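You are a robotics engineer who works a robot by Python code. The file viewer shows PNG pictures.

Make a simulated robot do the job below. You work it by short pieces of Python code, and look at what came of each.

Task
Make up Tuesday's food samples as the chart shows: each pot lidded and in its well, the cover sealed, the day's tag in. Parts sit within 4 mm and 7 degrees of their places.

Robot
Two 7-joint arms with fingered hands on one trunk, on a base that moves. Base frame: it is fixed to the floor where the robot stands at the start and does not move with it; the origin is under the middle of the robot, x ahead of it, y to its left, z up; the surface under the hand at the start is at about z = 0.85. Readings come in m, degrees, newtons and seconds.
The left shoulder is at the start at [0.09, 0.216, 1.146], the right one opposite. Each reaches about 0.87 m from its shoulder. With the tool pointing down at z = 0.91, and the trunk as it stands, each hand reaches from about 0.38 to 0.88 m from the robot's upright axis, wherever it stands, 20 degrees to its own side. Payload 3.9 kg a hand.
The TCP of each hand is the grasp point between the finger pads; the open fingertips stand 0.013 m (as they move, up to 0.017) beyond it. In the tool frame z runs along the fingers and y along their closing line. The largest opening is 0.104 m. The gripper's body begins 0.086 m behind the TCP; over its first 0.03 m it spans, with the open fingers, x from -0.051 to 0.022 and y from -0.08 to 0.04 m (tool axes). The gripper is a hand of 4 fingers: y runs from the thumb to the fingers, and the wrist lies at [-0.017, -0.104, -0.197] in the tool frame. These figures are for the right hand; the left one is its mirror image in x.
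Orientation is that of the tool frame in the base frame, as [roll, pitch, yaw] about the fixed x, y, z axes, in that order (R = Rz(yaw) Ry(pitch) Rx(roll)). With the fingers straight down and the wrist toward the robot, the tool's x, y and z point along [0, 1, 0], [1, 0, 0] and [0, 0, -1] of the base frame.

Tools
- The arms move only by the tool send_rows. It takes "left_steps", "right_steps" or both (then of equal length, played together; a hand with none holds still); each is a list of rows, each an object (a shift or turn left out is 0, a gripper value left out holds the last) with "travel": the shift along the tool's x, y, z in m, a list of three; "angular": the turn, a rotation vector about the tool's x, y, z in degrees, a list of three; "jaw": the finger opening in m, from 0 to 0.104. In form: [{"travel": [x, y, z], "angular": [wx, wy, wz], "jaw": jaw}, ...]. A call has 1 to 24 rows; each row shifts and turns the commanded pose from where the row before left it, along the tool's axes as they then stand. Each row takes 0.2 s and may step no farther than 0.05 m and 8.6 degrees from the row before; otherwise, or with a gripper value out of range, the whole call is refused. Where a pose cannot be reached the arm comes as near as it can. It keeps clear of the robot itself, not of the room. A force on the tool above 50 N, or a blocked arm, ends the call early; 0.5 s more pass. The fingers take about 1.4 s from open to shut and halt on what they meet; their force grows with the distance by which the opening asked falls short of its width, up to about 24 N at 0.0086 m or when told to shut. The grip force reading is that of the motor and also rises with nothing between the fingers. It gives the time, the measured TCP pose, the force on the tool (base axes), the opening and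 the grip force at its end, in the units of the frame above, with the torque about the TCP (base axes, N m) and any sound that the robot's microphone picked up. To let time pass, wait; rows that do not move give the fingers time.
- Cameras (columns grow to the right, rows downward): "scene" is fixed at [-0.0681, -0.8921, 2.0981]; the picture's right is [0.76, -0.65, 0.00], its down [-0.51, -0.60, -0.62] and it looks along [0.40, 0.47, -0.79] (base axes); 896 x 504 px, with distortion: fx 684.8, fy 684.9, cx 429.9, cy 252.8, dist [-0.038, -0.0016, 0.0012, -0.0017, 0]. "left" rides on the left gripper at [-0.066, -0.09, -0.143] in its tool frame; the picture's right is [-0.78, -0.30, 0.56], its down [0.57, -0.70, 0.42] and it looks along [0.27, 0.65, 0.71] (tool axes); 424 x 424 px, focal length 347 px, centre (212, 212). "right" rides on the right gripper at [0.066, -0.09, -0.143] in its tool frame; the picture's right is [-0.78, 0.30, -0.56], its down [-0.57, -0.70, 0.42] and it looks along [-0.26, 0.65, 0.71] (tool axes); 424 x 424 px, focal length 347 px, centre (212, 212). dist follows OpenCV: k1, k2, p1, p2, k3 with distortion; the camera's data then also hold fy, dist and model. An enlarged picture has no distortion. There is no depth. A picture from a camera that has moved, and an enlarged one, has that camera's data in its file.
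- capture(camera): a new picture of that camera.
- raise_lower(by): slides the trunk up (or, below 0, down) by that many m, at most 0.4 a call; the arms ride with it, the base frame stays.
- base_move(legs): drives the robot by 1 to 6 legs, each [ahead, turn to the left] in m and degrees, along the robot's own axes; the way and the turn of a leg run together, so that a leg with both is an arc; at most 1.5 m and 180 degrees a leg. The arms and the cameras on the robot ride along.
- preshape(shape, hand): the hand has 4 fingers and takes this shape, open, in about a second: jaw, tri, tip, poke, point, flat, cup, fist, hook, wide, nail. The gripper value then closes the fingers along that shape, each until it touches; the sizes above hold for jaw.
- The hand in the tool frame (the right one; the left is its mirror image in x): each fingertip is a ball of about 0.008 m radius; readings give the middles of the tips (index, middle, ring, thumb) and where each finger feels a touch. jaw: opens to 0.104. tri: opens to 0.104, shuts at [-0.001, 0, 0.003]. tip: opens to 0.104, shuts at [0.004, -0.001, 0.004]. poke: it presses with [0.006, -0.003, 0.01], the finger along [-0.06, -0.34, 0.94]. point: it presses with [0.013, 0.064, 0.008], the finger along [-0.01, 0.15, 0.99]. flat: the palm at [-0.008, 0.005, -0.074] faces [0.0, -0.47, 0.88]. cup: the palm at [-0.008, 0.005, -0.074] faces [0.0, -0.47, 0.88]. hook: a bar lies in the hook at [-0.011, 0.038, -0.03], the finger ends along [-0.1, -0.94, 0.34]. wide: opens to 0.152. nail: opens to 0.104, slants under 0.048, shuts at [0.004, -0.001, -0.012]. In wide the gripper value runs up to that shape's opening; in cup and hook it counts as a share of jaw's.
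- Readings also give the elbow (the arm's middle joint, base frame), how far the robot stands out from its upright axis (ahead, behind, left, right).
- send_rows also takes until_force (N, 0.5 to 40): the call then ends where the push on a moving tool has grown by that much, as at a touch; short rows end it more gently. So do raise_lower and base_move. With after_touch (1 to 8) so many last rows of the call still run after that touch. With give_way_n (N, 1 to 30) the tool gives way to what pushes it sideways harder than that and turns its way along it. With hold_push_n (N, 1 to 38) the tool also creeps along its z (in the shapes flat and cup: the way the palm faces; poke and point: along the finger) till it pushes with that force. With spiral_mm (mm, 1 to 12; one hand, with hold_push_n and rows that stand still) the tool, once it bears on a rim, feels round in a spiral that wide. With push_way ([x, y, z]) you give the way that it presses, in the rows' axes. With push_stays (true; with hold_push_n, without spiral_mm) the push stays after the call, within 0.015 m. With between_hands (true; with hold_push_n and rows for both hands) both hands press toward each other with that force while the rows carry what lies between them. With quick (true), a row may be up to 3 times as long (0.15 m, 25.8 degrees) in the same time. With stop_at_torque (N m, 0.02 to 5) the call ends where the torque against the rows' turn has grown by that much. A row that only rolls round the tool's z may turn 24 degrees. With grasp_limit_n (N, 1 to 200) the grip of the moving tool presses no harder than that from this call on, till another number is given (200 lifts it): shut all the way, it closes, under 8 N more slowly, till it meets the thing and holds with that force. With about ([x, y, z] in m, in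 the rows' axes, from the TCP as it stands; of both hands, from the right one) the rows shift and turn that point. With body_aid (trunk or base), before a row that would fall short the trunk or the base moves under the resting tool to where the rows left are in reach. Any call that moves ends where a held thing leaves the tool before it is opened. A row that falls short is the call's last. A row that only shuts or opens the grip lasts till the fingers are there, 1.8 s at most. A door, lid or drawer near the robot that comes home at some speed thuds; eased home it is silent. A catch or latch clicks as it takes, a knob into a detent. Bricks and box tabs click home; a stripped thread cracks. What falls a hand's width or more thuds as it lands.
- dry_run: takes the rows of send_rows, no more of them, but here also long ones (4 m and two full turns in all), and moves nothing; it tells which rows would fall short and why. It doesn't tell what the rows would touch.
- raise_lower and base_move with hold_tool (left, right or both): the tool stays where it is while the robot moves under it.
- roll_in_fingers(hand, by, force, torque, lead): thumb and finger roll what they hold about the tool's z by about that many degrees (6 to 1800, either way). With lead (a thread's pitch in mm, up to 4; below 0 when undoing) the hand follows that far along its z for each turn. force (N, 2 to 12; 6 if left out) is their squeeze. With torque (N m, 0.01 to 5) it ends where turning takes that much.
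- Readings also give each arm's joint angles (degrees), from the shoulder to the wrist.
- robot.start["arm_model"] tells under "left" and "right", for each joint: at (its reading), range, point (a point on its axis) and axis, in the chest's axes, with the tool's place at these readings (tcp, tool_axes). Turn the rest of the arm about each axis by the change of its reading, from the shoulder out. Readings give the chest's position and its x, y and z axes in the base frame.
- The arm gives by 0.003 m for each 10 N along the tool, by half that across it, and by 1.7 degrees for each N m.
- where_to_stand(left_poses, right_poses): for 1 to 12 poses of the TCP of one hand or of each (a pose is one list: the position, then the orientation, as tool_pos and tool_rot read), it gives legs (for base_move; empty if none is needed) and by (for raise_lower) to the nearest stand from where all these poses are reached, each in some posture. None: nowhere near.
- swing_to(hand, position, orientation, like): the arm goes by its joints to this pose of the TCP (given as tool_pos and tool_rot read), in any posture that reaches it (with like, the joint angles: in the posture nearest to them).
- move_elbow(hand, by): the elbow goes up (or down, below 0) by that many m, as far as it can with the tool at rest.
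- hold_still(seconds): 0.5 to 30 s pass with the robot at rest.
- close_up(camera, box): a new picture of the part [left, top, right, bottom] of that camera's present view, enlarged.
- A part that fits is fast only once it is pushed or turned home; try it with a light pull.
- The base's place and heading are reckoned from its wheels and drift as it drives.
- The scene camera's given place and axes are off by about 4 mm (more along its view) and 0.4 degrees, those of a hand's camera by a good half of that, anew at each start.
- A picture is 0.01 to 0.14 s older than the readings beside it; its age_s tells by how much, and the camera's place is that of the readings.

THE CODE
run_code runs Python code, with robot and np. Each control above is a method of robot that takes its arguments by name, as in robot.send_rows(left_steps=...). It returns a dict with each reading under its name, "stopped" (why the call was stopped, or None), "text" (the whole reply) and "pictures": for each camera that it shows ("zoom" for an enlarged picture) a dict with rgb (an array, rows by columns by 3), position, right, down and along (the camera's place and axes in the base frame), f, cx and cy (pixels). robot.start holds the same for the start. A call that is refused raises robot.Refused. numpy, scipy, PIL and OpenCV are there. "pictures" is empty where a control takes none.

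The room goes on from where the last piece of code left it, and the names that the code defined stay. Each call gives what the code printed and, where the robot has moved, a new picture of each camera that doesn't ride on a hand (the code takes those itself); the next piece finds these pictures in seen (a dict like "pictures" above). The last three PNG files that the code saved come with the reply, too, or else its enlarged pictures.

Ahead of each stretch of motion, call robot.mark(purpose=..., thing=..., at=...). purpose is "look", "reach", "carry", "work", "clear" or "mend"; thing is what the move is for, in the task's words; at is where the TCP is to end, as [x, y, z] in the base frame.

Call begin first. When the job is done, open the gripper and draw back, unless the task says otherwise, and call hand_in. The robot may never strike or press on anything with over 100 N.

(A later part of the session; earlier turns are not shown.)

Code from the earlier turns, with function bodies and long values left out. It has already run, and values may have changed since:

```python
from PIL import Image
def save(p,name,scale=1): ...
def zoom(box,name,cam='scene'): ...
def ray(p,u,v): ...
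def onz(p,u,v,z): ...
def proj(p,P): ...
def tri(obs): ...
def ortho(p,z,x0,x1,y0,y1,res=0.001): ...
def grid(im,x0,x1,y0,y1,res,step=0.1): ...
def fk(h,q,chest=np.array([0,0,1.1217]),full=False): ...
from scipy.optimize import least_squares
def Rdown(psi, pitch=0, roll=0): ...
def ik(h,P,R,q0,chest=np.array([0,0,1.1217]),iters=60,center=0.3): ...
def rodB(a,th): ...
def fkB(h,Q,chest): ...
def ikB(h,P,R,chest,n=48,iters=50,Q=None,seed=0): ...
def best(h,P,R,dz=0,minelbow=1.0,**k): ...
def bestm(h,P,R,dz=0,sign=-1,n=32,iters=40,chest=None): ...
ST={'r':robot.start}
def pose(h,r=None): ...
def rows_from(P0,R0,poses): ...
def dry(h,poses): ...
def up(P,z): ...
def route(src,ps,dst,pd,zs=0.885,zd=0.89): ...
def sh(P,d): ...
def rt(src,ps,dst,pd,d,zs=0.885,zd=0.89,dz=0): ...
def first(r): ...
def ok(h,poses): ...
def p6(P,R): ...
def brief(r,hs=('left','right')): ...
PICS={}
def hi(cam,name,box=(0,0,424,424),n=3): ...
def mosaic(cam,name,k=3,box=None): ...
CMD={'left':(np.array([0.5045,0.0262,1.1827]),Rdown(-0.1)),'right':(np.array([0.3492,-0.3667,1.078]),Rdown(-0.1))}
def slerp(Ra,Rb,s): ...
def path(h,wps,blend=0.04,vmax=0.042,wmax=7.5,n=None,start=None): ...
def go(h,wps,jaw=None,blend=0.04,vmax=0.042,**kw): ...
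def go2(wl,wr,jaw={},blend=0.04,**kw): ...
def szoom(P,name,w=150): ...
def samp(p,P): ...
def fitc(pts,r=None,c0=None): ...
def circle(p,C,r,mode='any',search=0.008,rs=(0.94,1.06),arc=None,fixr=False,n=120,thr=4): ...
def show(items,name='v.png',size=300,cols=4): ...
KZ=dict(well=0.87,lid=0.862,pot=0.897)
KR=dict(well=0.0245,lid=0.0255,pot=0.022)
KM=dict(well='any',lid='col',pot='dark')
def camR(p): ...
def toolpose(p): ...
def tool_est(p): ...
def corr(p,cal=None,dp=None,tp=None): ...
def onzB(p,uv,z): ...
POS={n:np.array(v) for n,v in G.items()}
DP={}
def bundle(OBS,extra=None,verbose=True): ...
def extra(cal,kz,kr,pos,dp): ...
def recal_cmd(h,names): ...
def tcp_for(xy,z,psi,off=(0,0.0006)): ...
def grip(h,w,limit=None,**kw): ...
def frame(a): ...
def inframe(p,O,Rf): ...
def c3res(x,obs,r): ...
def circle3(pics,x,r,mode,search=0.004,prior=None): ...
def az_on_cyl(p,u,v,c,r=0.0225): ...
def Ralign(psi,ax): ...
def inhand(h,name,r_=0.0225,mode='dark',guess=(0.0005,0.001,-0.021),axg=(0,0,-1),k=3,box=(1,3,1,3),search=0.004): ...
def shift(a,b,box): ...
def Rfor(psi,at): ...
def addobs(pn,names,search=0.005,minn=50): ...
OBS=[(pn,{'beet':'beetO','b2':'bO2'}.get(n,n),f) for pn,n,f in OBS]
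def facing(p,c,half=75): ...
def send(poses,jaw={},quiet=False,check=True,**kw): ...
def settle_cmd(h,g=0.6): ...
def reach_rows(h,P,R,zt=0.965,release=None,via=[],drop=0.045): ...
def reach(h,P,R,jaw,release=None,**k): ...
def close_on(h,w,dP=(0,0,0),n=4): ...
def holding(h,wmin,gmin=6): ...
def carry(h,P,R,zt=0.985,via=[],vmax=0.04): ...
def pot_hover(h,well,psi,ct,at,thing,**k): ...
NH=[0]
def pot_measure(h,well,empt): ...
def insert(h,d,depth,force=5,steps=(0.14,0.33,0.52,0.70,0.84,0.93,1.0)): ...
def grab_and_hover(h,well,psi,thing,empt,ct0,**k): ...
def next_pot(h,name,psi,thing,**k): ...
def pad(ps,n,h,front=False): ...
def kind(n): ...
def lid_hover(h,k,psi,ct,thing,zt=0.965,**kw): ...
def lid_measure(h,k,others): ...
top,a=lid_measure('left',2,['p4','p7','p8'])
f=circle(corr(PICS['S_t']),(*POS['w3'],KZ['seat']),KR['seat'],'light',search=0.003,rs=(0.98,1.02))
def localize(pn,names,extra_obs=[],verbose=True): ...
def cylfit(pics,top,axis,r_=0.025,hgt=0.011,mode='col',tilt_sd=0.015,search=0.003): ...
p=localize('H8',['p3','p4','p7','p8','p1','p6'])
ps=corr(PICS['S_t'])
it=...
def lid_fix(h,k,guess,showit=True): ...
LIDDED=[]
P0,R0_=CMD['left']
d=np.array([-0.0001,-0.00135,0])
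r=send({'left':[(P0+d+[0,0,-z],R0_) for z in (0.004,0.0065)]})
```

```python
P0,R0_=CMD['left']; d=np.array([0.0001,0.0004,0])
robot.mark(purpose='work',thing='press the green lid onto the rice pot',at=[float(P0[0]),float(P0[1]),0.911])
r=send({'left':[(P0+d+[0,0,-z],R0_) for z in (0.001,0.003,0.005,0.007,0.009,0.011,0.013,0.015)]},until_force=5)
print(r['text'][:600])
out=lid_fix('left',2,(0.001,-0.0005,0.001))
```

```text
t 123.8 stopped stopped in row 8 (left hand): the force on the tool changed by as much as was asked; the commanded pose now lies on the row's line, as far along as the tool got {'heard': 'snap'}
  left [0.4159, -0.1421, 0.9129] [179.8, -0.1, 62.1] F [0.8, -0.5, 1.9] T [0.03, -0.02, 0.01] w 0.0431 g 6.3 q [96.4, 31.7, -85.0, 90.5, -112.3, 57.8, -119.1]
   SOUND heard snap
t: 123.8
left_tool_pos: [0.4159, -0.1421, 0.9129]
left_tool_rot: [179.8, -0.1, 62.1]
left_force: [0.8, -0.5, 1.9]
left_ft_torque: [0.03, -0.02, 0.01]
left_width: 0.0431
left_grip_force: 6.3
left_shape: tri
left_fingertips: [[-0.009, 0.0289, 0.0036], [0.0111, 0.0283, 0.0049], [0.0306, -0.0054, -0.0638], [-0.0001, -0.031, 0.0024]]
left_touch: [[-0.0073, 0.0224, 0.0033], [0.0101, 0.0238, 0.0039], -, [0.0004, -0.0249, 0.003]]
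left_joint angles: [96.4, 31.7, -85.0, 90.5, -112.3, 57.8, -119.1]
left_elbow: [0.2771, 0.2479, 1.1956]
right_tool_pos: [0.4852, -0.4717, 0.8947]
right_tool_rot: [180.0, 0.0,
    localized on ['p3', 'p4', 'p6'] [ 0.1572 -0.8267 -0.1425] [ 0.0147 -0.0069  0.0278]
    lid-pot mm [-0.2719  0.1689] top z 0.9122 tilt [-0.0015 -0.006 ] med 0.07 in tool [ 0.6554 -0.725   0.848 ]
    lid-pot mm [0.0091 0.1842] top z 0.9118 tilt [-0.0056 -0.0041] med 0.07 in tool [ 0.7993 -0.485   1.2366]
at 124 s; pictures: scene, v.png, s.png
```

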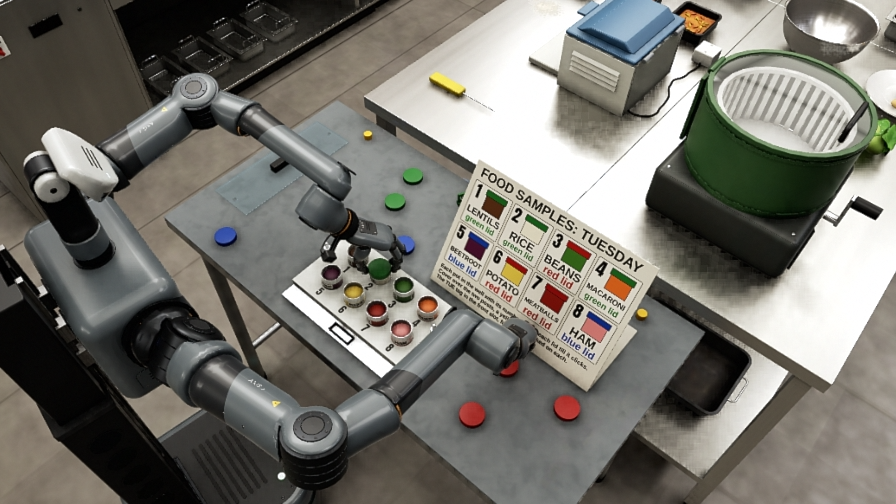

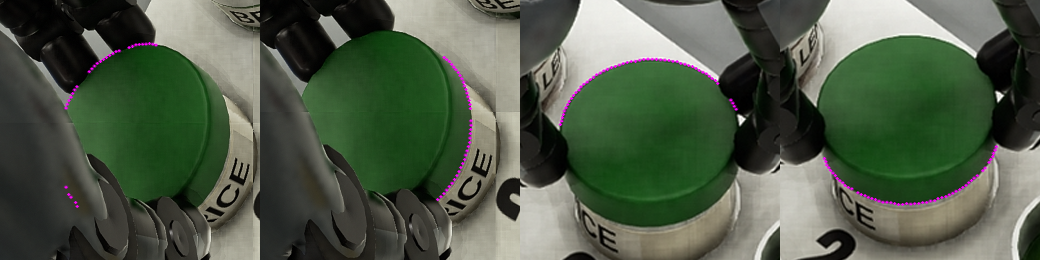

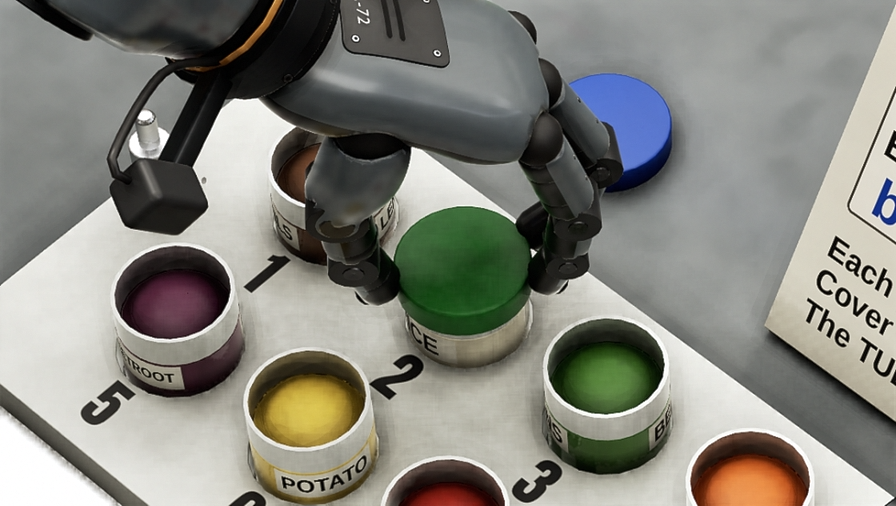

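```python
s_before=PICS['S_t']
P0,R0_=CMD['left']
robot.mark(purpose='work',thing='light pull on the green lid',at=[float(P0[0]),float(P0[1]),float(P0[2]+0.005)])
r=send({'left':[(P0+[0,0,0.003],R0_),(P0+[0,0,0.0055],R0_)]})
s_after=szoom((*POS['p2'],0.92),'S_t')
print('lid',shift(s_before,s_after,(430,195,500,225)),'label',shift(s_before,s_after,(412,328,442,352)))
Image.fromarray(np.hstack([s_before['rgb'][180:400,360:580],s_after['rgb'][180:400,360:580]])).resize((1320,660),Image.LANCZOS).save('v.png')
```

```text
t 124.6 stopped None {}
  left [0.4159, -0.143, 0.9174] [179.8, -0.2, 62.1] F [0.7, 0.7, -0.6] T [0.01, -0.05, -0.02] w 0.0432 g 5.3 q [96.8, 32.1, -84.7, 90.8, -111.8, 58.2, -119.3]
lid (np.float64(-2.998582160100341), np.float64(-7.104087166488171), np.float32(0.9361587)) label (np.float64(-1.6840859651565552), np.float64(-7.196649581193924), np.float32(0.9284035))
at 125 s; pictures: scene, v.png
```

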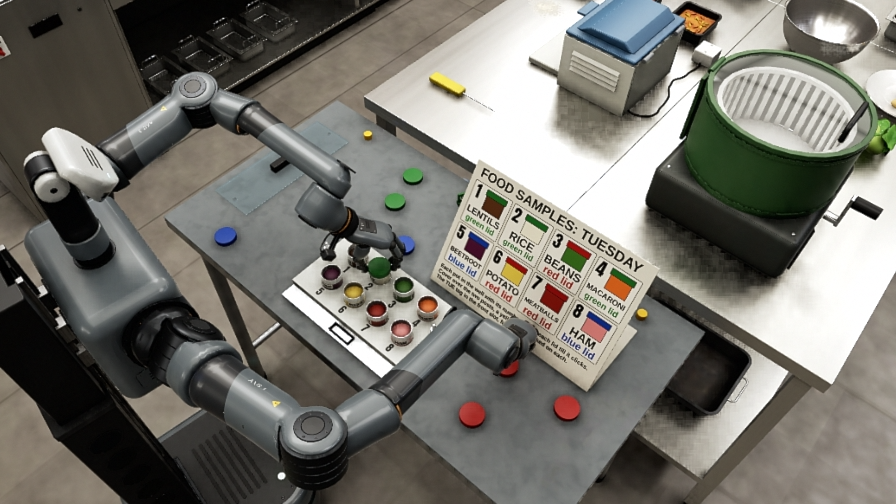

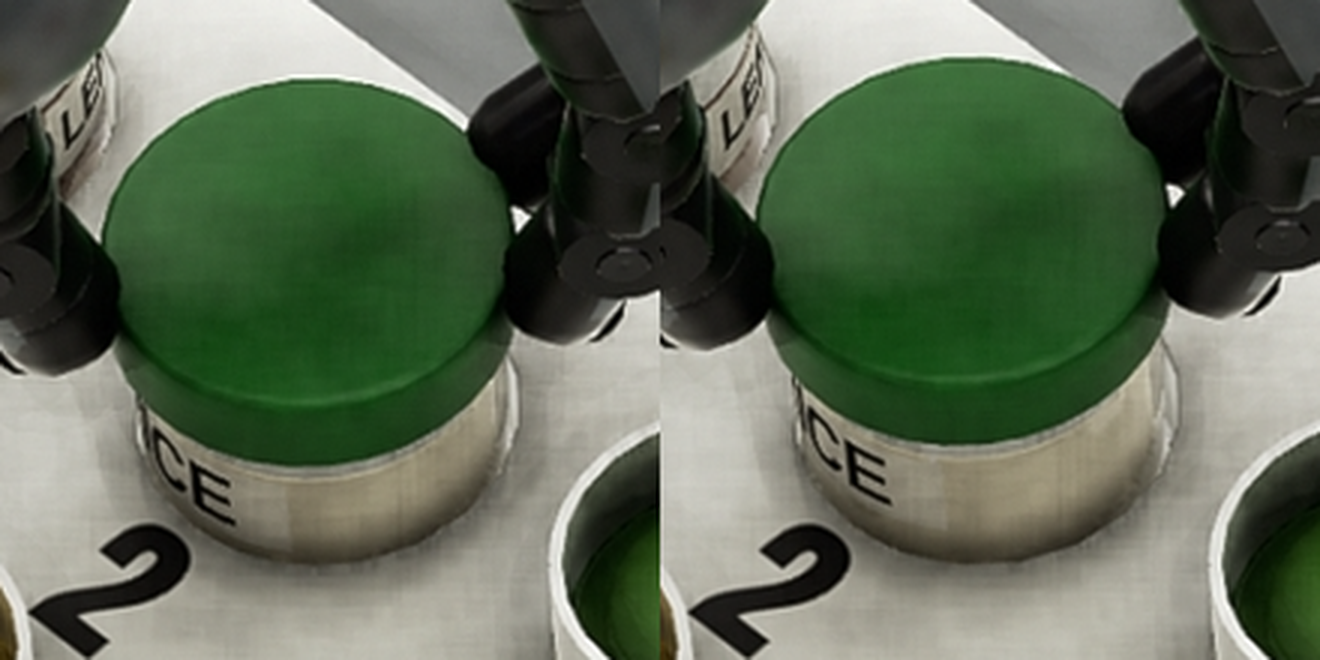

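```python
KZ['on']=0.9118;KR['on']=0.025;KM['on']='col'
def kind(n): return 'well' if n[0]=='w' else 'seat' if n[0]=='p' and n[-1].isdigit() else 'on' if n[0]=='l' and n[-1].isdigit() else 'lid' if n[-1].isdigit() else 'pot'
def remeasure(k):
    ps=corr(szoom((*POS['p%d'%k],0.91),'S_t')); f=circle(ps,(*POS['p%d'%k],KZ['on']),0.025,'col',search=0.003,rs=(0.98,1.02))
    POS['l%d'%k]=f['c'][:2]; print('    lidded',k,'- well mm',(f['c'][:2]-POS['w%d'%k])*1e3,round(f['r']*1e3,2),f['n'])
    if k not in LIDDED: LIDDED.append(k)
def next_lid(h,name,psi,thing,**k):
    sx=1 if h=='left' else -1
    P,R=tcp_for(POS[name],0.8675,psi,(0.0007*sx,0.0 if h=='left' else -0.0015))
    robot.mark(purpose='reach',thing=thing,at=[float(P[0]),float(P[1]),0.863])
    r=reach(h,P,R,0.064,**k)
    if r['stopped']: return None
    return lid_seen(h,name)
def lid_seen(h,name):
    p=corr(mosaic(h,'Lp',3,(1,3,1,3) if h=='left' else (1,3,0,2))); Pt,Rt=p['tool']
    f=circle(p,(*POS[name],KZ['lid']),0.025,'col',search=0.005,rs=(0.98,1.02)); ct=Rt.T@(f['c']-Pt); print('    lid in tool mm',ct*1e3,round(f['r']*1e3,2),f['n'])
    return ct
def grab_lid(h,ct):
    sx=1 if h=='left' else -1
    P0,R0=CMD[h]; d=R0@np.array([ct[0]-0.0007*sx,ct[1]-(0 if h=='left' else -0.0015),0]); dz=ct[2]+0.003
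    r=send({h:[(P0+d+[0,0,-dz*s],R0) for s in (0.35,0.6,0.8,1.0)]},{h:0.057},until_force=2.5)
    r=close_on(h,0.0405 if h=='left' else 0.040,(0,0,-0.0003 if r['stopped'] else 0),n=4)
    return holding(h,0.0408 if h=='left' else 0.0403,3)
P0,R0_=CMD['left']
r=send({'left':[(P0+[0,0,-0.0035],R0_),(P0+[0,0,-0.0058],R0_)]})
ct=next_lid('left','g2',-10,'green lid',release=0.058,zt=0.955)
remeasure(2)
assert np.abs(ct[:2]).max()<0.004
assert grab_lid('left',ct)
r=lid_hover('left',4,-32,(0.0008,-0.0003,0.002),'green lid to the macaroni pot',zt=0.95)
out=lid_fix('left',4,(0.001,0,0.002))
```

```text
t 125.5 stopped None {}
  left [0.4154, -0.142, 0.913] [179.7, -0.1, 62.1] F [0.9, 0.0, 1.9] T [0.02, -0.03, -0.01] w 0.0438 g 7.8 q [96.4, 31.8, -85.0, 90.8, -112.4, 57.8, -118.9]
t 129.2 stopped None {}
  left [0.5883, 0.0263, 0.8666] [179.9, -0.1, 80.1] F [0.0, -0.1, -0.4] T [-0.01, -0.01, 0.0] w 0.0635 g 0.2 q [85.9, 40.8, -86.6, 68.9, -108.6, 49.3, -133.5]
   measured-cmd mm [ 0.5553  1.3083 -0.9   ]
    lid in tool mm [0.7423 0.2174 5.2248] 24.85 86
    lidded 2 - well mm [-1.0179 -0.2802] 24.96 113
t 130.4 stopped stopped in row 4 (left hand): the force on the tool changed by as much as was asked; the commanded pose now lies on the row's line, as far along as the tool got {}
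  left [0.5874, 0.0252, 0.8626] [179.8, -0.1, 80.0] F [0.2, 0.3, 0.6] T [-0.01, 0.02, 0.03] w 0.0567 g 0.0 q [85.6, 40.4, -86.7, 68.5, -108.9, 49.0, -133.4]
t 131.7 stopped None {}
  left [0.5875, 0.0253, 0.8627] [179.8, -0.1, 80.1] F [1.3, 0.1, 0.1] T [0.0, -0.03, 0.0] w 0.0424 g 10.1 q [85.6, 40.4, -86.7, 68.5, -108.9, 48.9, -133.4]
   tips [[-0.0083, 0.0295, 0.0038], [0.0115, 0.0289, 0.004], [0.0303, -0.0069, -0.0584], [0.0001, -0.0302, 0.0033]] touch [[-0.0082, 0.0233, 0.0038], [0.0096, 0.0243, 0.0039], None, [0.0002, -0.025, 0.0027]]
t 135.1 stopped None {}
  left [0.4346, -0.2838, 0.9296] [179.6, -0.1, 58.4] F [-0.1, -0.5, -0.4] T [0.03, -0.01, 0.03] w 0.0432 g 7.6 q [100.9, 4.8, -81.0, 55.6, -105.5, 57.3, -132.9]
   measured-cmd mm [-0.694  -1.4019  0.1   ]
    localized on ['p3', 'p8'] [-0.7159 -0.3332  0.0483] [ 0.0023 -0.      0.0156]
    lid-pot mm [-0.9973 -1.3903] top z 0.9282 tilt [-0.0061  0.0221] med 0.06 in tool [ 1.6328 -0.7691  1.707 ]
    lid-pot mm [-0.9495 -1.4842] top z 0.9282 tilt [-0.0083  0.0042] med 0.07 in tool [ 1.5779 -0.6792  1.7009]
at 135 s; pictures: scene, v.png, s.png
```

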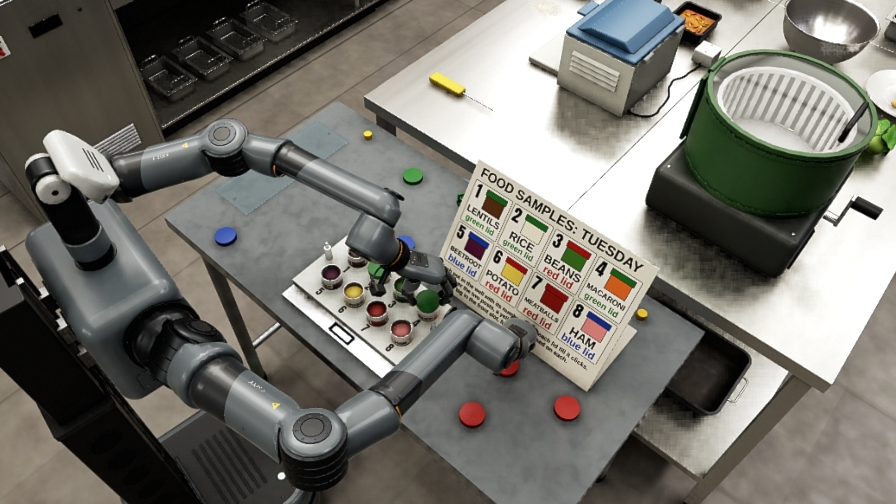

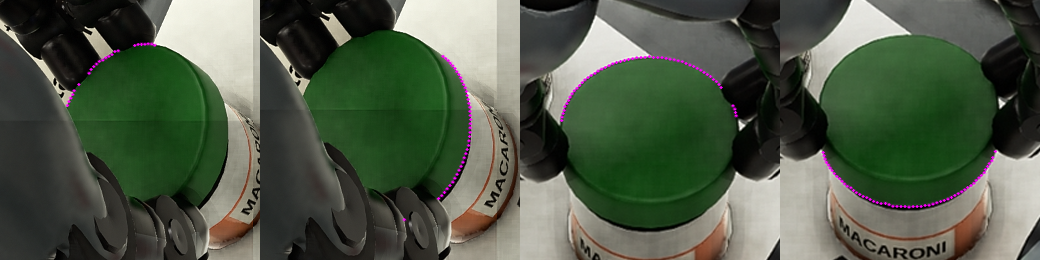

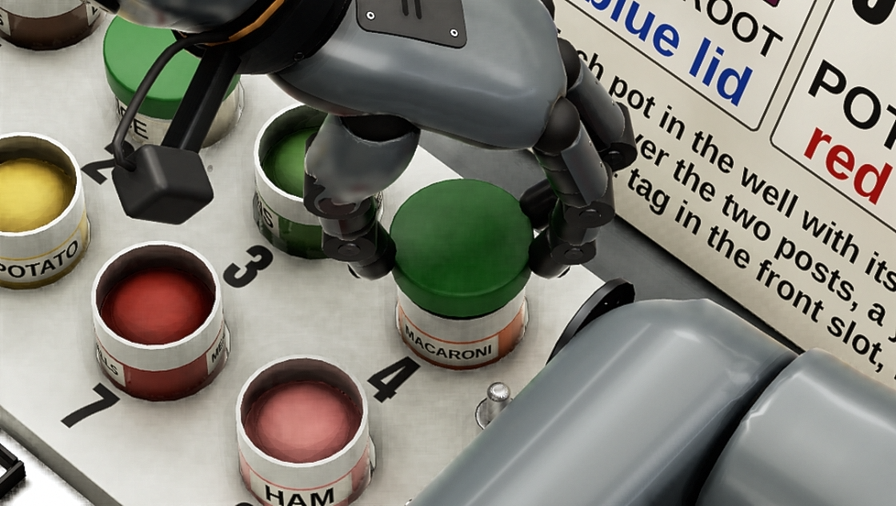

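```python
def press_lid(h,k,x,thing,force=6):
    P0,R0=CMD[h]; d=np.r_[POS['p%d'%k]-x[:2],0]; gap=x[2]-0.9205
    robot.mark(purpose='work',thing=thing,at=[float(P0[0]+d[0]),float(P0[1]+d[1]),float(P0[2]-(x[2]-0.9118))])
    zs=[gap*0.4,gap-0.0015]+[gap+v for v in (0.0005,0.003,0.0055,0.008,0.0105,0.0125,0.0145)]
    r=send({h:[(P0+d+[0,0,-z],R0) for z in zs]},until_force=force)
    return r.get('heard')
snap=press_lid('left',4,out[1],'press the green lid onto the macaroni pot')
out=lid_fix('left',4,(0.001,-0.0005,0.001))
```

```text
t 137.3 stopped None {'heard': 'snap'}
  left [0.4364, -0.2821, 0.9094] [179.4, -0.2, 58.4] F [-1.0, 0.9, 3.1] T [-0.01, -0.06, 0.03] w 0.0433 g 8.3 q [99.4, 4.3, -82.5, 55.5, -106.7, 55.5, -131.9]
   SOUND heard snap
    localized on ['p8'] [-0.2483 -0.0748 -0.0999] [ 0.0002 -0.002   0.0012]
    lid-pot mm [-3.6678  1.1124] top z 0.9157 tilt [-0.0147  0.0063] med 0.12 in tool [ 0.2542 -4.4057 -5.6112]
    lid-pot mm [-0.9444 -0.438 ] top z 0.9114 tilt [-0.0983 -0.1023] med 0.18 in tool [ 0.3435 -1.3181 -1.2422]
at 137 s; pictures: scene, v.png, s.png
```

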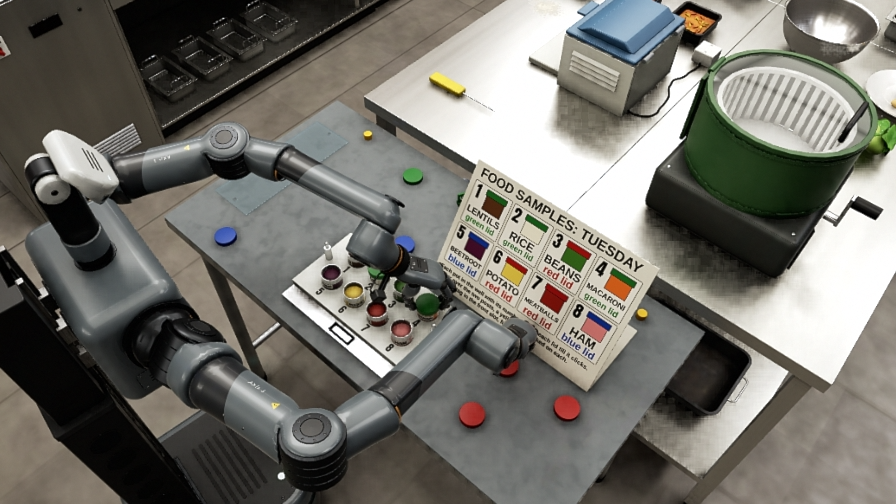

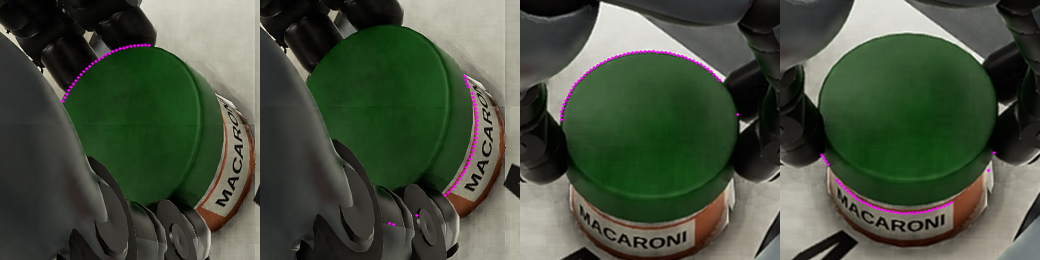

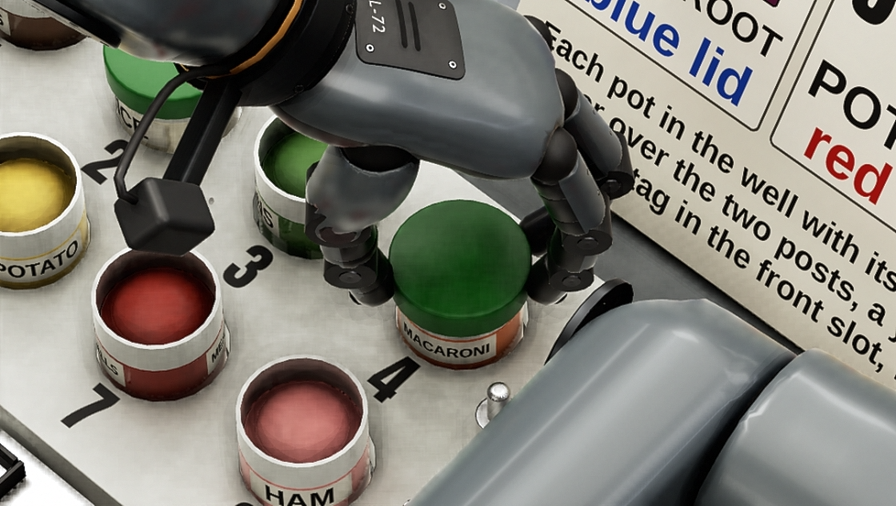

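```python
q=corr(PICS['H7'],dp=DP['H7']); f=circle(q,(0.52,-0.094,KZ['lid']),0.025,'col',search=0.008); POS['b2']=f['c'][:2]; print('b2',f['c'],f['r'],f['n'])
ct=next_lid('left','b2',-38,'blue lid',release=0.058,zt=0.95)
remeasure(4)
assert np.abs(ct[:2]).max()<0.004
assert grab_lid('left',ct)
r=lid_hover('left',8,-20,(0.0010,-0.0005,0.002),'blue lid to the ham pot',zt=0.95)
out=lid_fix('left',8,(0.001,0,0.002))
```

```text
b2 [ 0.5192 -0.0946  0.8617] 0.025065905585712398 115
t 141.9 stopped None {}
  left [0.5181, -0.0974, 0.8678] [179.8, 0.0, 52.1] F [-0.8, -0.4, 0.3] T [-0.01, -0.01, -0.04] w 0.0629 g 0.1 q [84.7, 33.0, -82.2, 71.4, -101.3, 45.2, -156.3]
   measured-cmd mm [-0.6518 -2.2516  0.3   ]
    lid in tool mm [ 2.5221 -0.0538  6.7404] 24.97 80
    lidded 4 - well mm [-0.7481 -0.1665] 24.94 119
t 143.3 stopped stopped in row 4 (left hand): the force on the tool changed by as much as was asked; the commanded pose now lies on the row's line, as far along as the tool got {}
  left [0.5201, -0.0941, 0.8631] [179.8, 0.0, 52.1] F [0.8, 0.0, 0.7] T [0.0, 0.01, -0.01] w 0.0571 g 0.0 q [84.2, 32.9, -82.4, 71.0, -101.4, 44.7, -156.6]
t 145.0 stopped None {}
  left [0.52, -0.0941, 0.8634] [179.8, -0.1, 52.1] F [-0.4, -0.6, 2.7] T [0.02, 0.02, 0.02] w 0.041 g 4.9 q [84.2, 32.9, -82.3, 71.0, -101.4, 44.7, -156.6]
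   tips [[-0.0095, 0.0276, 0.0038], [0.0106, 0.0285, 0.0043], [0.0302, -0.0067, -0.0606], [0.0001, -0.0322, 0.0027]] touch [[-0.0074, 0.0242, 0.004], [0.0087, 0.0221, 0.0049], None, [0.0003, -0.0272, 0.0036]]
t 147.7 stopped None {}
  left [0.3564, -0.2901, 0.9267] [179.8, -0.1, 70.1] F [-0.3, -0.1, 0.0] T [-0.02, 0.01, -0.03] w 0.0428 g 6.7 q [106.6, 2.9, -82.1, 67.4, -110.5, 68.4, -106.4]
   measured-cmd mm [-0.0899  2.7157 -2.8   ]
code20:10: RuntimeWarning: Mean of empty slice.
  f=lambda x:(np.linalg.norm(pts-x[:2],axis=1)-x[2])*1e3; x0=np.r_[c0,np.linalg.norm(pts-c0,axis=1).mean()]
numpy/_core/_methods.py:144: RuntimeWarning: invalid value encountered in scalar divide
  ret = ret.dtype.type(ret / rcount)
    localized on [] [0. 0. 0.] [0. 0. 0.]
    lid-pot mm [0.1532 1.9244] top z 0.9243 tilt [-0.0065  0.0313] med 0.06 in tool [ 0.9707 -0.3794  3.0235]
    lid-pot mm [0.0001 1.7992] top z 0.9246 tilt [0.0051 0.018 ] med 0.06 in tool [ 0.8014 -0.4798  2.7135]
at 148 s; pictures: scene, v.png, s.png
```

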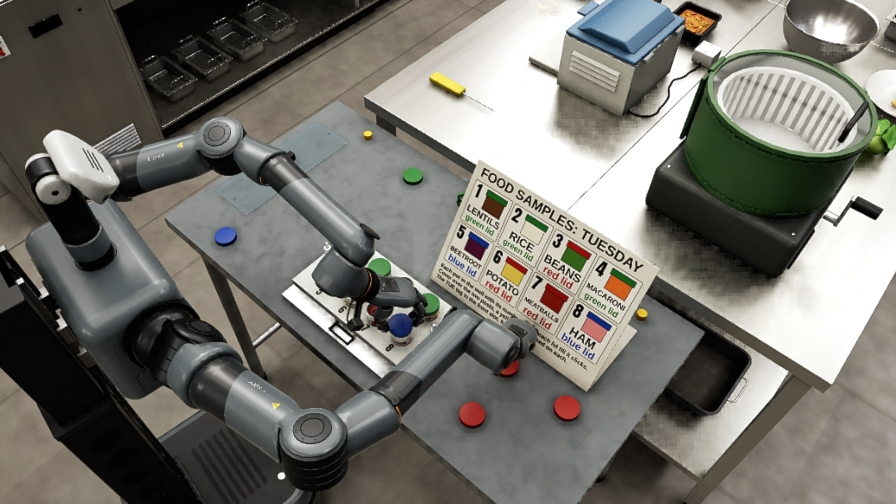

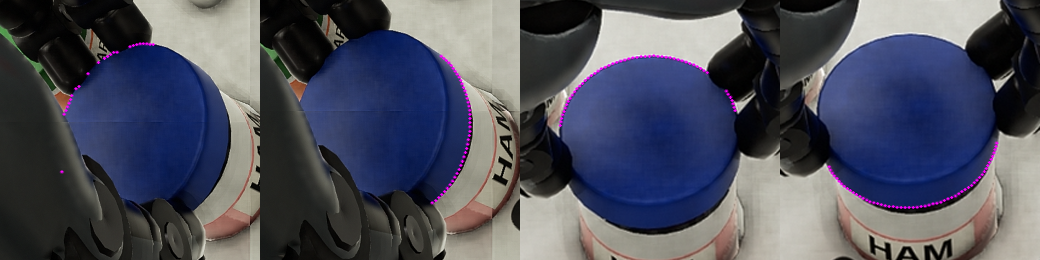

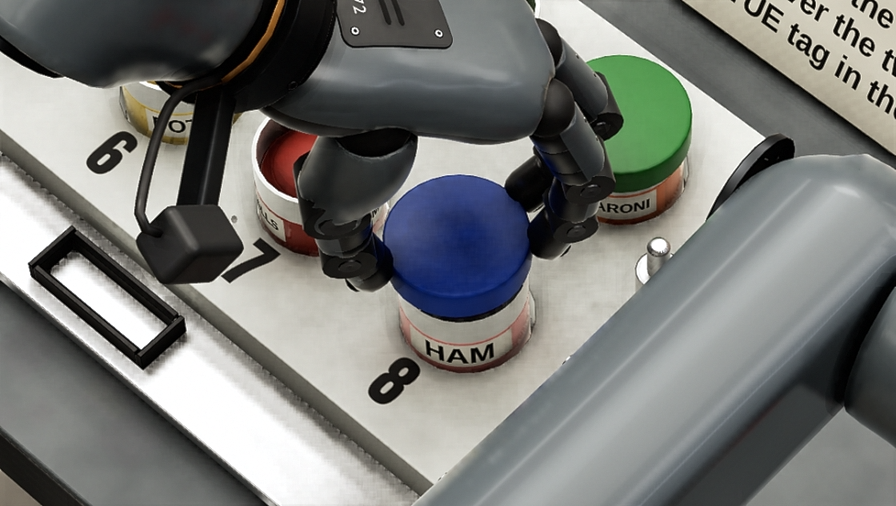

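```python
import warnings; warnings.filterwarnings('ignore')
snap=press_lid('left',8,out[1],'press the blue lid onto the ham pot')
assert snap
ct=next_lid('left','g1',5,'green lid',release=0.057,zt=0.955)
remeasure(8)
assert np.abs(ct[:2]).max()<0.004
assert grab_lid('left',ct)
r=lid_hover('left',1,38,(0.0010,-0.0005,0.0022),'green lid to the lentils pot',zt=0.952)
out=lid_fix('left',1,(0.001,0,0.002))
```

```text
t 150.1 stopped stopped in row 9 (left hand): the force on the tool changed by as much as was asked; the commanded pose now lies on the row's line, as far along as the tool got {}
  left [0.3574, -0.2948, 0.9161] [179.8, -0.1, 70.1] F [0.1, -0.8, 1.5] T [-0.01, -0.07, 0.0] w 0.0414 g 7.5 q [105.8, 1.6, -83.0, 66.3, -111.2, 67.5, -106.0]
Traceback (most recent call last):
  File "code63", line 4, in <module>
    assert snap
           ^^^^
AssertionError
at 150 s; pictures: scene
```

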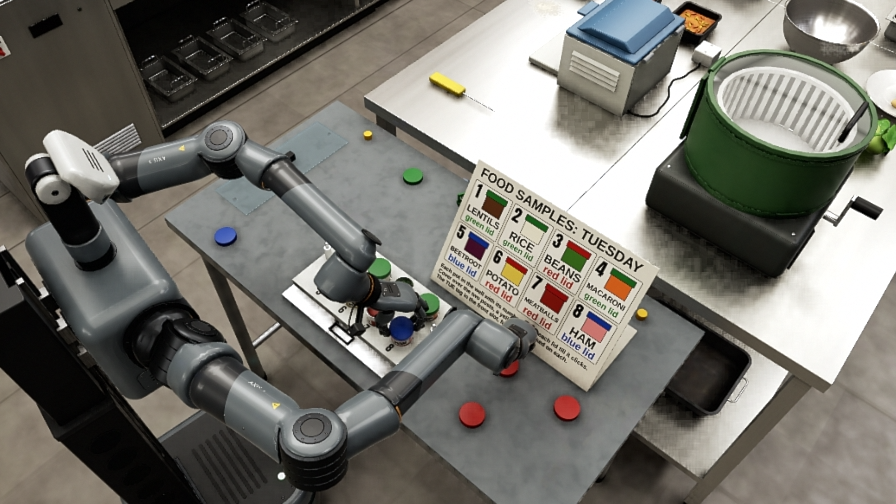

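```python
print(ST['r']['left_fingertips'],ST['r'].get('left_touch'))
p=corr(mosaic('left','Lq',4,(1,4,1,4))); Image.fromarray(p['rgb'][800:1500,600:1300]).resize((1050,1050),Image.LANCZOS).save('l.png')
ps=corr(szoom((*POS['p8'],0.91),'S_t',100)); save(ps,'s.png',1.3)
```

```text
[[-0.0095, 0.0276, 0.0038], [0.0106, 0.0285, 0.0043], [0.0296, -0.0038, -0.0631], [-0.0008, -0.0311, 0.0031]] [[-0.008, 0.0224, 0.0044], [0.0073, 0.0227, 0.0043], None, [-0.001, -0.0253, 0.0016]]
at 150 s; pictures: l.png, s.png
```

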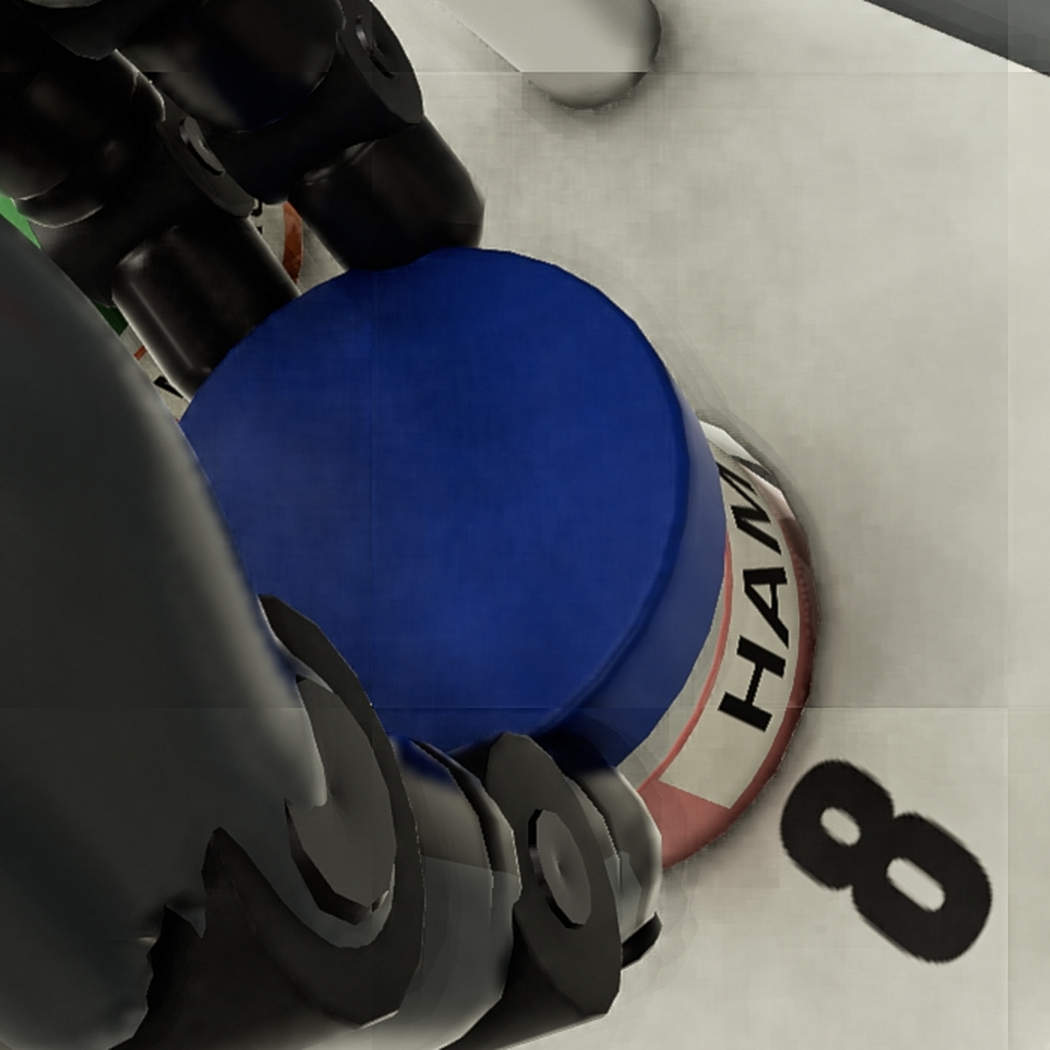

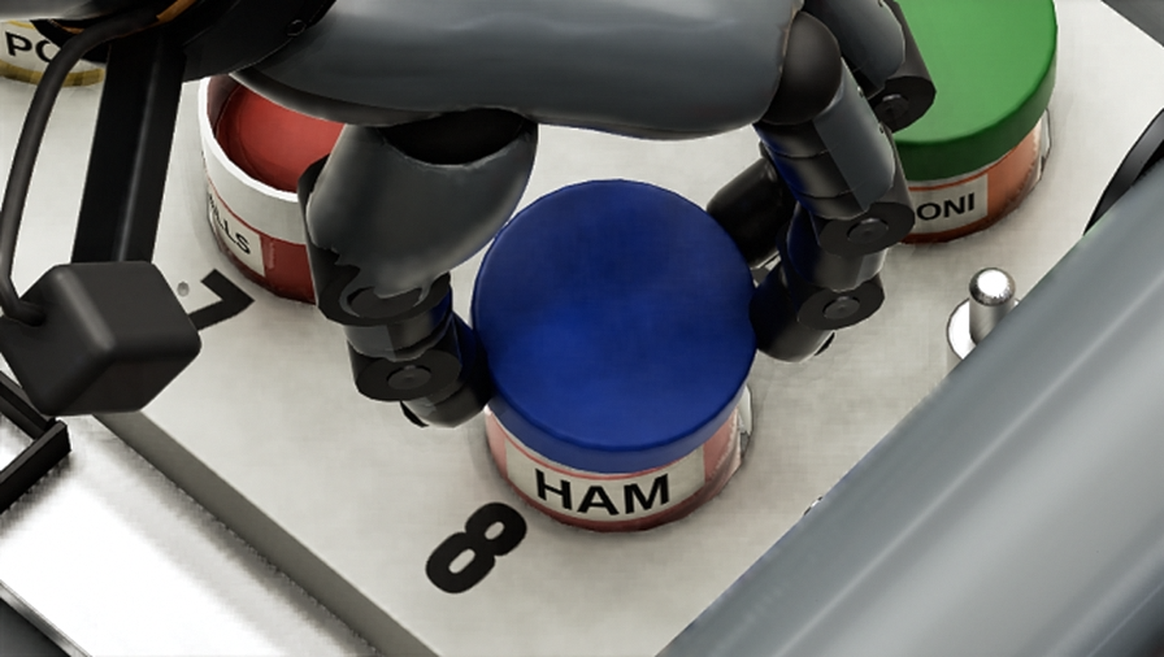

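```python
for ty in (-0.25,):
    x,it,e=cylfit([p,ps],np.r_[POS['p8']+[0.001,-0.004],0.9165],np.array([0,ty,1]),tilt_sd=0.2,search=0.002)
    x,it,e=cylfit([p,ps],x[:3],np.array([x[3],x[4],1]),tilt_sd=0.2,search=0.0015)
    print((x[:2]-POS['p8'])*1e3,x[2:],e)
a=frame([x[3],x[4],1])[:,2]; print('tilt deg',np.degrees(np.arccos(a[2])),'mouth centre',(x[:3]-0.012*a-np.r_[POS['p8'],0.9085])*1e3)
Pt,Rt=p['tool']; print('in tool',Rt.T@(x[:3]-Pt)*1e3,Rt.T@a,Pt,CMD['left'][0])
fc=circle(ps,(*POS['p8'],0.8925),0.0225,'dark',search=0.002,arc=facing(ps,POS['p8'],65),n=60,fixr=True,thr=2); print('collar',(fc['c'][:2]-POS['p8'])*1e3,fc['n'])
show(it+[(ps,fc,'')],cols=5,size=280)
```

```text
[-1.0614 -3.7511] [ 0.917  -0.03   -0.2217] 0.10444076299945954
tilt deg 12.610531505800026 mouth centre [-0.7097 -1.1549 -3.2507]
in tool [-0.3538 -0.8484 -0.6877] [-0.2123  0.0489 -0.976 ] [ 0.3562 -0.2954  0.9163] [ 0.3564 -0.293   0.9161]
collar [-0.9384 -0.6076] 29
at 150 s; pictures: v.png
```

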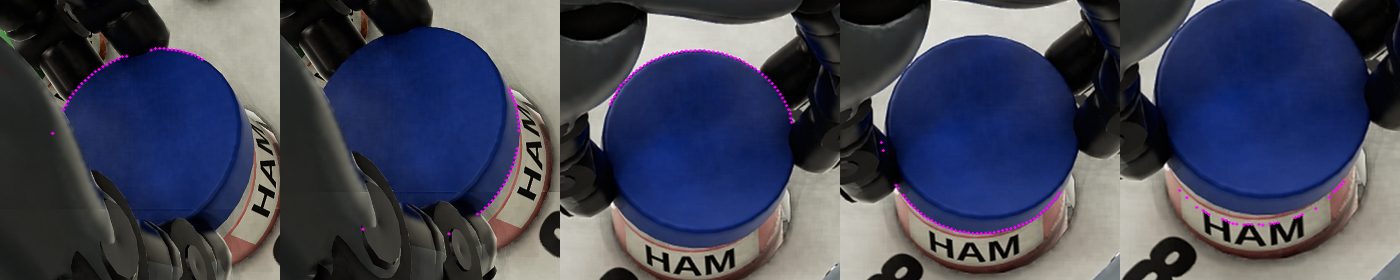

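```python
at=Rt.T@a; ctl=Rt.T@(x[:3]-Pt); Rn=Rfor(-20,at)
Pn=np.r_[POS['p8']+[-0.0005,-0.0003],0.9245]-Rn@ctl
CMD['left']=(0.5*(CMD['left'][0]+Pt),CMD['left'][1]); P0,R0_=CMD['left']
robot.mark(purpose='mend',thing='blue lid cocked on the ham pot',at=Pn.tolist())
r=send({'left':[(P0+(Pn-P0)*s1,slerp(R0_,Rn,s2)) for s1,s2 in ((0.3,0.15),(0.6,0.45),(0.85,0.78),(1,1),(1,1))]})
def lid_fix(h,k,guess,axg=(0,0,-1.),tilt_sd=0.03,showit=True):
    NH[0]+=1; pn='H%d'%NH[0]; c=POS['p%d'%k]
    mosaic(h,pn,3,(0,3,1,3) if h=='left' else (0,3,0,2))
    p=localize(pn,['p%d'%j for j in range(1,9) if j!=k and j not in LIDDED]+['l%d'%j for j in LIDDED]); Pt,Rt=p['tool']
    ps=corr(szoom((*c,0.92),'S_t')); top=Pt+Rt@np.array(guess); a=Rt@np.array(axg)
    out=[]
    for pics in ([p],[p,ps]):
        x,it,e=cylfit(pics,top,a,tilt_sd=tilt_sd,search=0.002); ax_=frame([x[3],x[4],1])[:,2]
        print('    top-pot mm',(x[:2]-c)*1e3,'mouth',(x[:2]-0.012*ax_[:2]-c)*1e3,'top z %.4f'%x[2],'tilt',x[3:],'med %.2f'%e,'in tool',Rt.T@(x[:3]-Pt)*1e3); out.append(x)
    INH[h]=(Rt.T@(x[:3]-Pt),Rt.T@ax_)
    try:
        fc=circle(ps,(*c,0.8931),0.0225,'col' if False else 'dark',search=0.002,arc=facing(ps,c,65),n=60,fixr=True,thr=2); print('    collar (scene)',(fc['c'][:2]-c)*1e3,fc['n'],round(fc['rms'],2)); it.append((ps,fc,'collar'))
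    except Exception: pass
    if showit: show(it,cols=5,size=260); save(ps,'s.png')
    return out
INH={}
out=lid_fix('left',8,ctl,at,tilt_sd=0.08)
```

```text
t 151.3 stopped None {}
  left [0.3569, -0.2921, 0.9228] [176.8, 12.1, 69.7] F [0.3, 0.4, -0.4] T [0.02, -0.02, 0.0] w 0.0429 g 7.0 q [102.2, 10.2, -82.5, 77.7, -116.1, 58.8, -95.8]
    localized on [] [0. 0. 0.] [0. 0. 0.]
    top-pot mm [-0.2487  0.3234] mouth [-0.0988  0.2973] top z 0.9240 tilt [-0.0125  0.0022] med 0.06 in tool [-0.443  -0.9026 -0.4535]
    top-pot mm [-1.1467  0.3712] mouth [-0.6494  0.0869] top z 0.9241 tilt [-0.0415  0.0237] med 0.14 in tool [-0.7266 -1.7574 -0.5526]
    collar (scene) [-0.0126  0.8489] 60 0.09
at 151 s; pictures: scene, v.png, s.png
```

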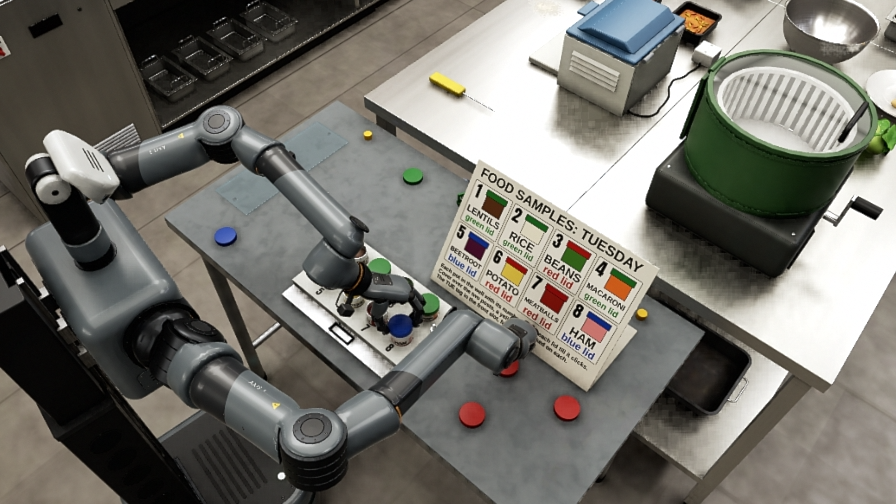

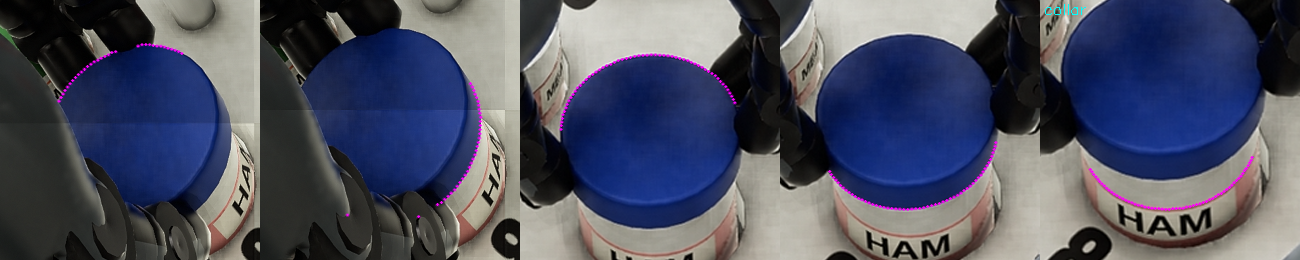

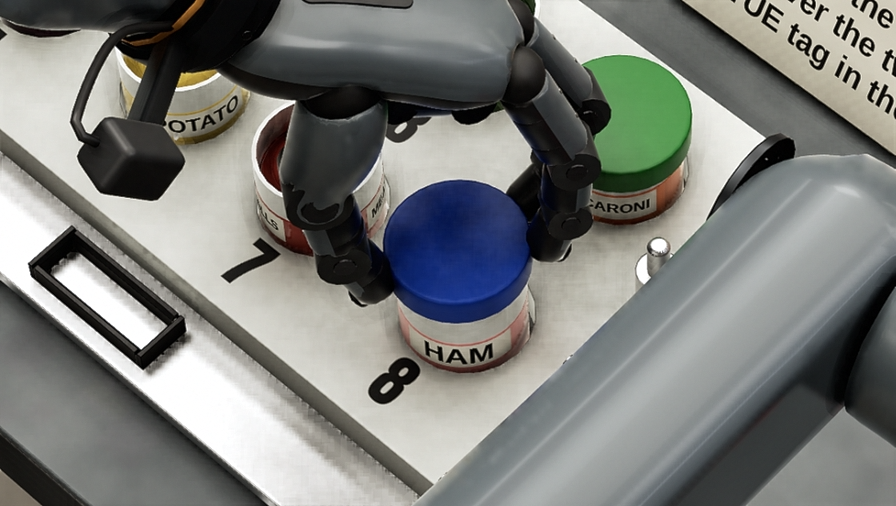

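```python
sb=corr(PICS['S_seatR'])
for k in (4,7,8):
    c=POS['p%d'%k]
    for z in (0.8931,0.8945):
        fc=circle(sb,(*c,z),0.0225,'dark',search=0.002,arc=facing(sb,c,65),n=60,fixr=True,thr=2); print(k,z,(fc['c'][:2]-c)*1e3,fc['n'])
def refs(pn,k):
    p=corr(PICS[pn]); c=POS['p%d'%k]; ex=[]
    for nm,cc,z,r_,mode,half in (('collar',c,ZC,0.0225,'dark',60),('postR',POS['postR'],KZ['well'],0.008,'light',75),('postL',POS['postL'],KZ['well'],0.008,'light',75)):
        u,v=proj(p,np.r_[cc,z])
        if not(0<u<1272 and 0<v<1272): continue
        try: f=circle(p,(*cc,z),r_,mode,search=0.002,arc=facing(p,cc,half),n=60,fixr=True,thr=2)
        except Exception: continue
        print('    ref',nm,(f['c'][:2]-cc)*1e3,f['n'],round(f['rms'],2))
        if f['n']>=30 and f['rms']<0.13: ex.append((nm,f['uv'],cc,z,r_))
    return ex
ZC=0.8938
for nm,p_,uv in (('postR',corr(PICS['S_trayR']),(608,353)),('postL',corr(PICS['S_trayL']),(317,187))):
    g=onz(p_,*uv,KZ['well']); f=circle(p_,g,0.008,'light',search=0.003,fixr=True,arc=facing(p_,g,80),n=60,thr=2); POS[nm]=f['c'][:2]; print(nm,POS[nm])
pn='H%d'%NH[0]
p=localize(pn,[],refs(pn,8)); ps=corr(PICS['S_t'])
for pics in ([p],[ps],[p,ps]):
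    x,it,e=cylfit(pics,out[0][:3],np.array([0,0,1.]),tilt_sd=0.05,search=0.002); print((x[:2]-POS['p8'])*1e3,x[2:],e)
Image.fromarray(p['rgb'][300:,424:]).save('l.png')
```

```text
4 0.8931 [0.6418 0.7754] 60
4 0.8945 [0.0697 0.0924] 60
7 0.8931 [0.5328 0.8772] 60
7 0.8945 [0.067  0.1235] 60
8 0.8931 [0.4839 0.76  ] 60
8 0.8945 [0.0009 0.0849] 60
postR [ 0.4043 -0.3386]
postL [ 0.36   -0.0257]
    ref collar [0.887 0.107] 32 0.15
    ref postR [ 1.3438 -0.1557] 60 0.05
    localized on ['postR'] [-0.9654  0.0472 -0.4716] [ 0.0062  0.0124 -0.0068]
[-1.2784  0.3718] [ 0.9236 -0.01    0.0001] 0.05261711867049837
[-0.4829  1.1671] [ 0.9223 -0.0048  0.0091] 0.05323706416892823
[-1.0407  0.5273] [ 0.9236 -0.0049  0.0131] 0.07883392243131053
at 151 s; pictures: l.png
```

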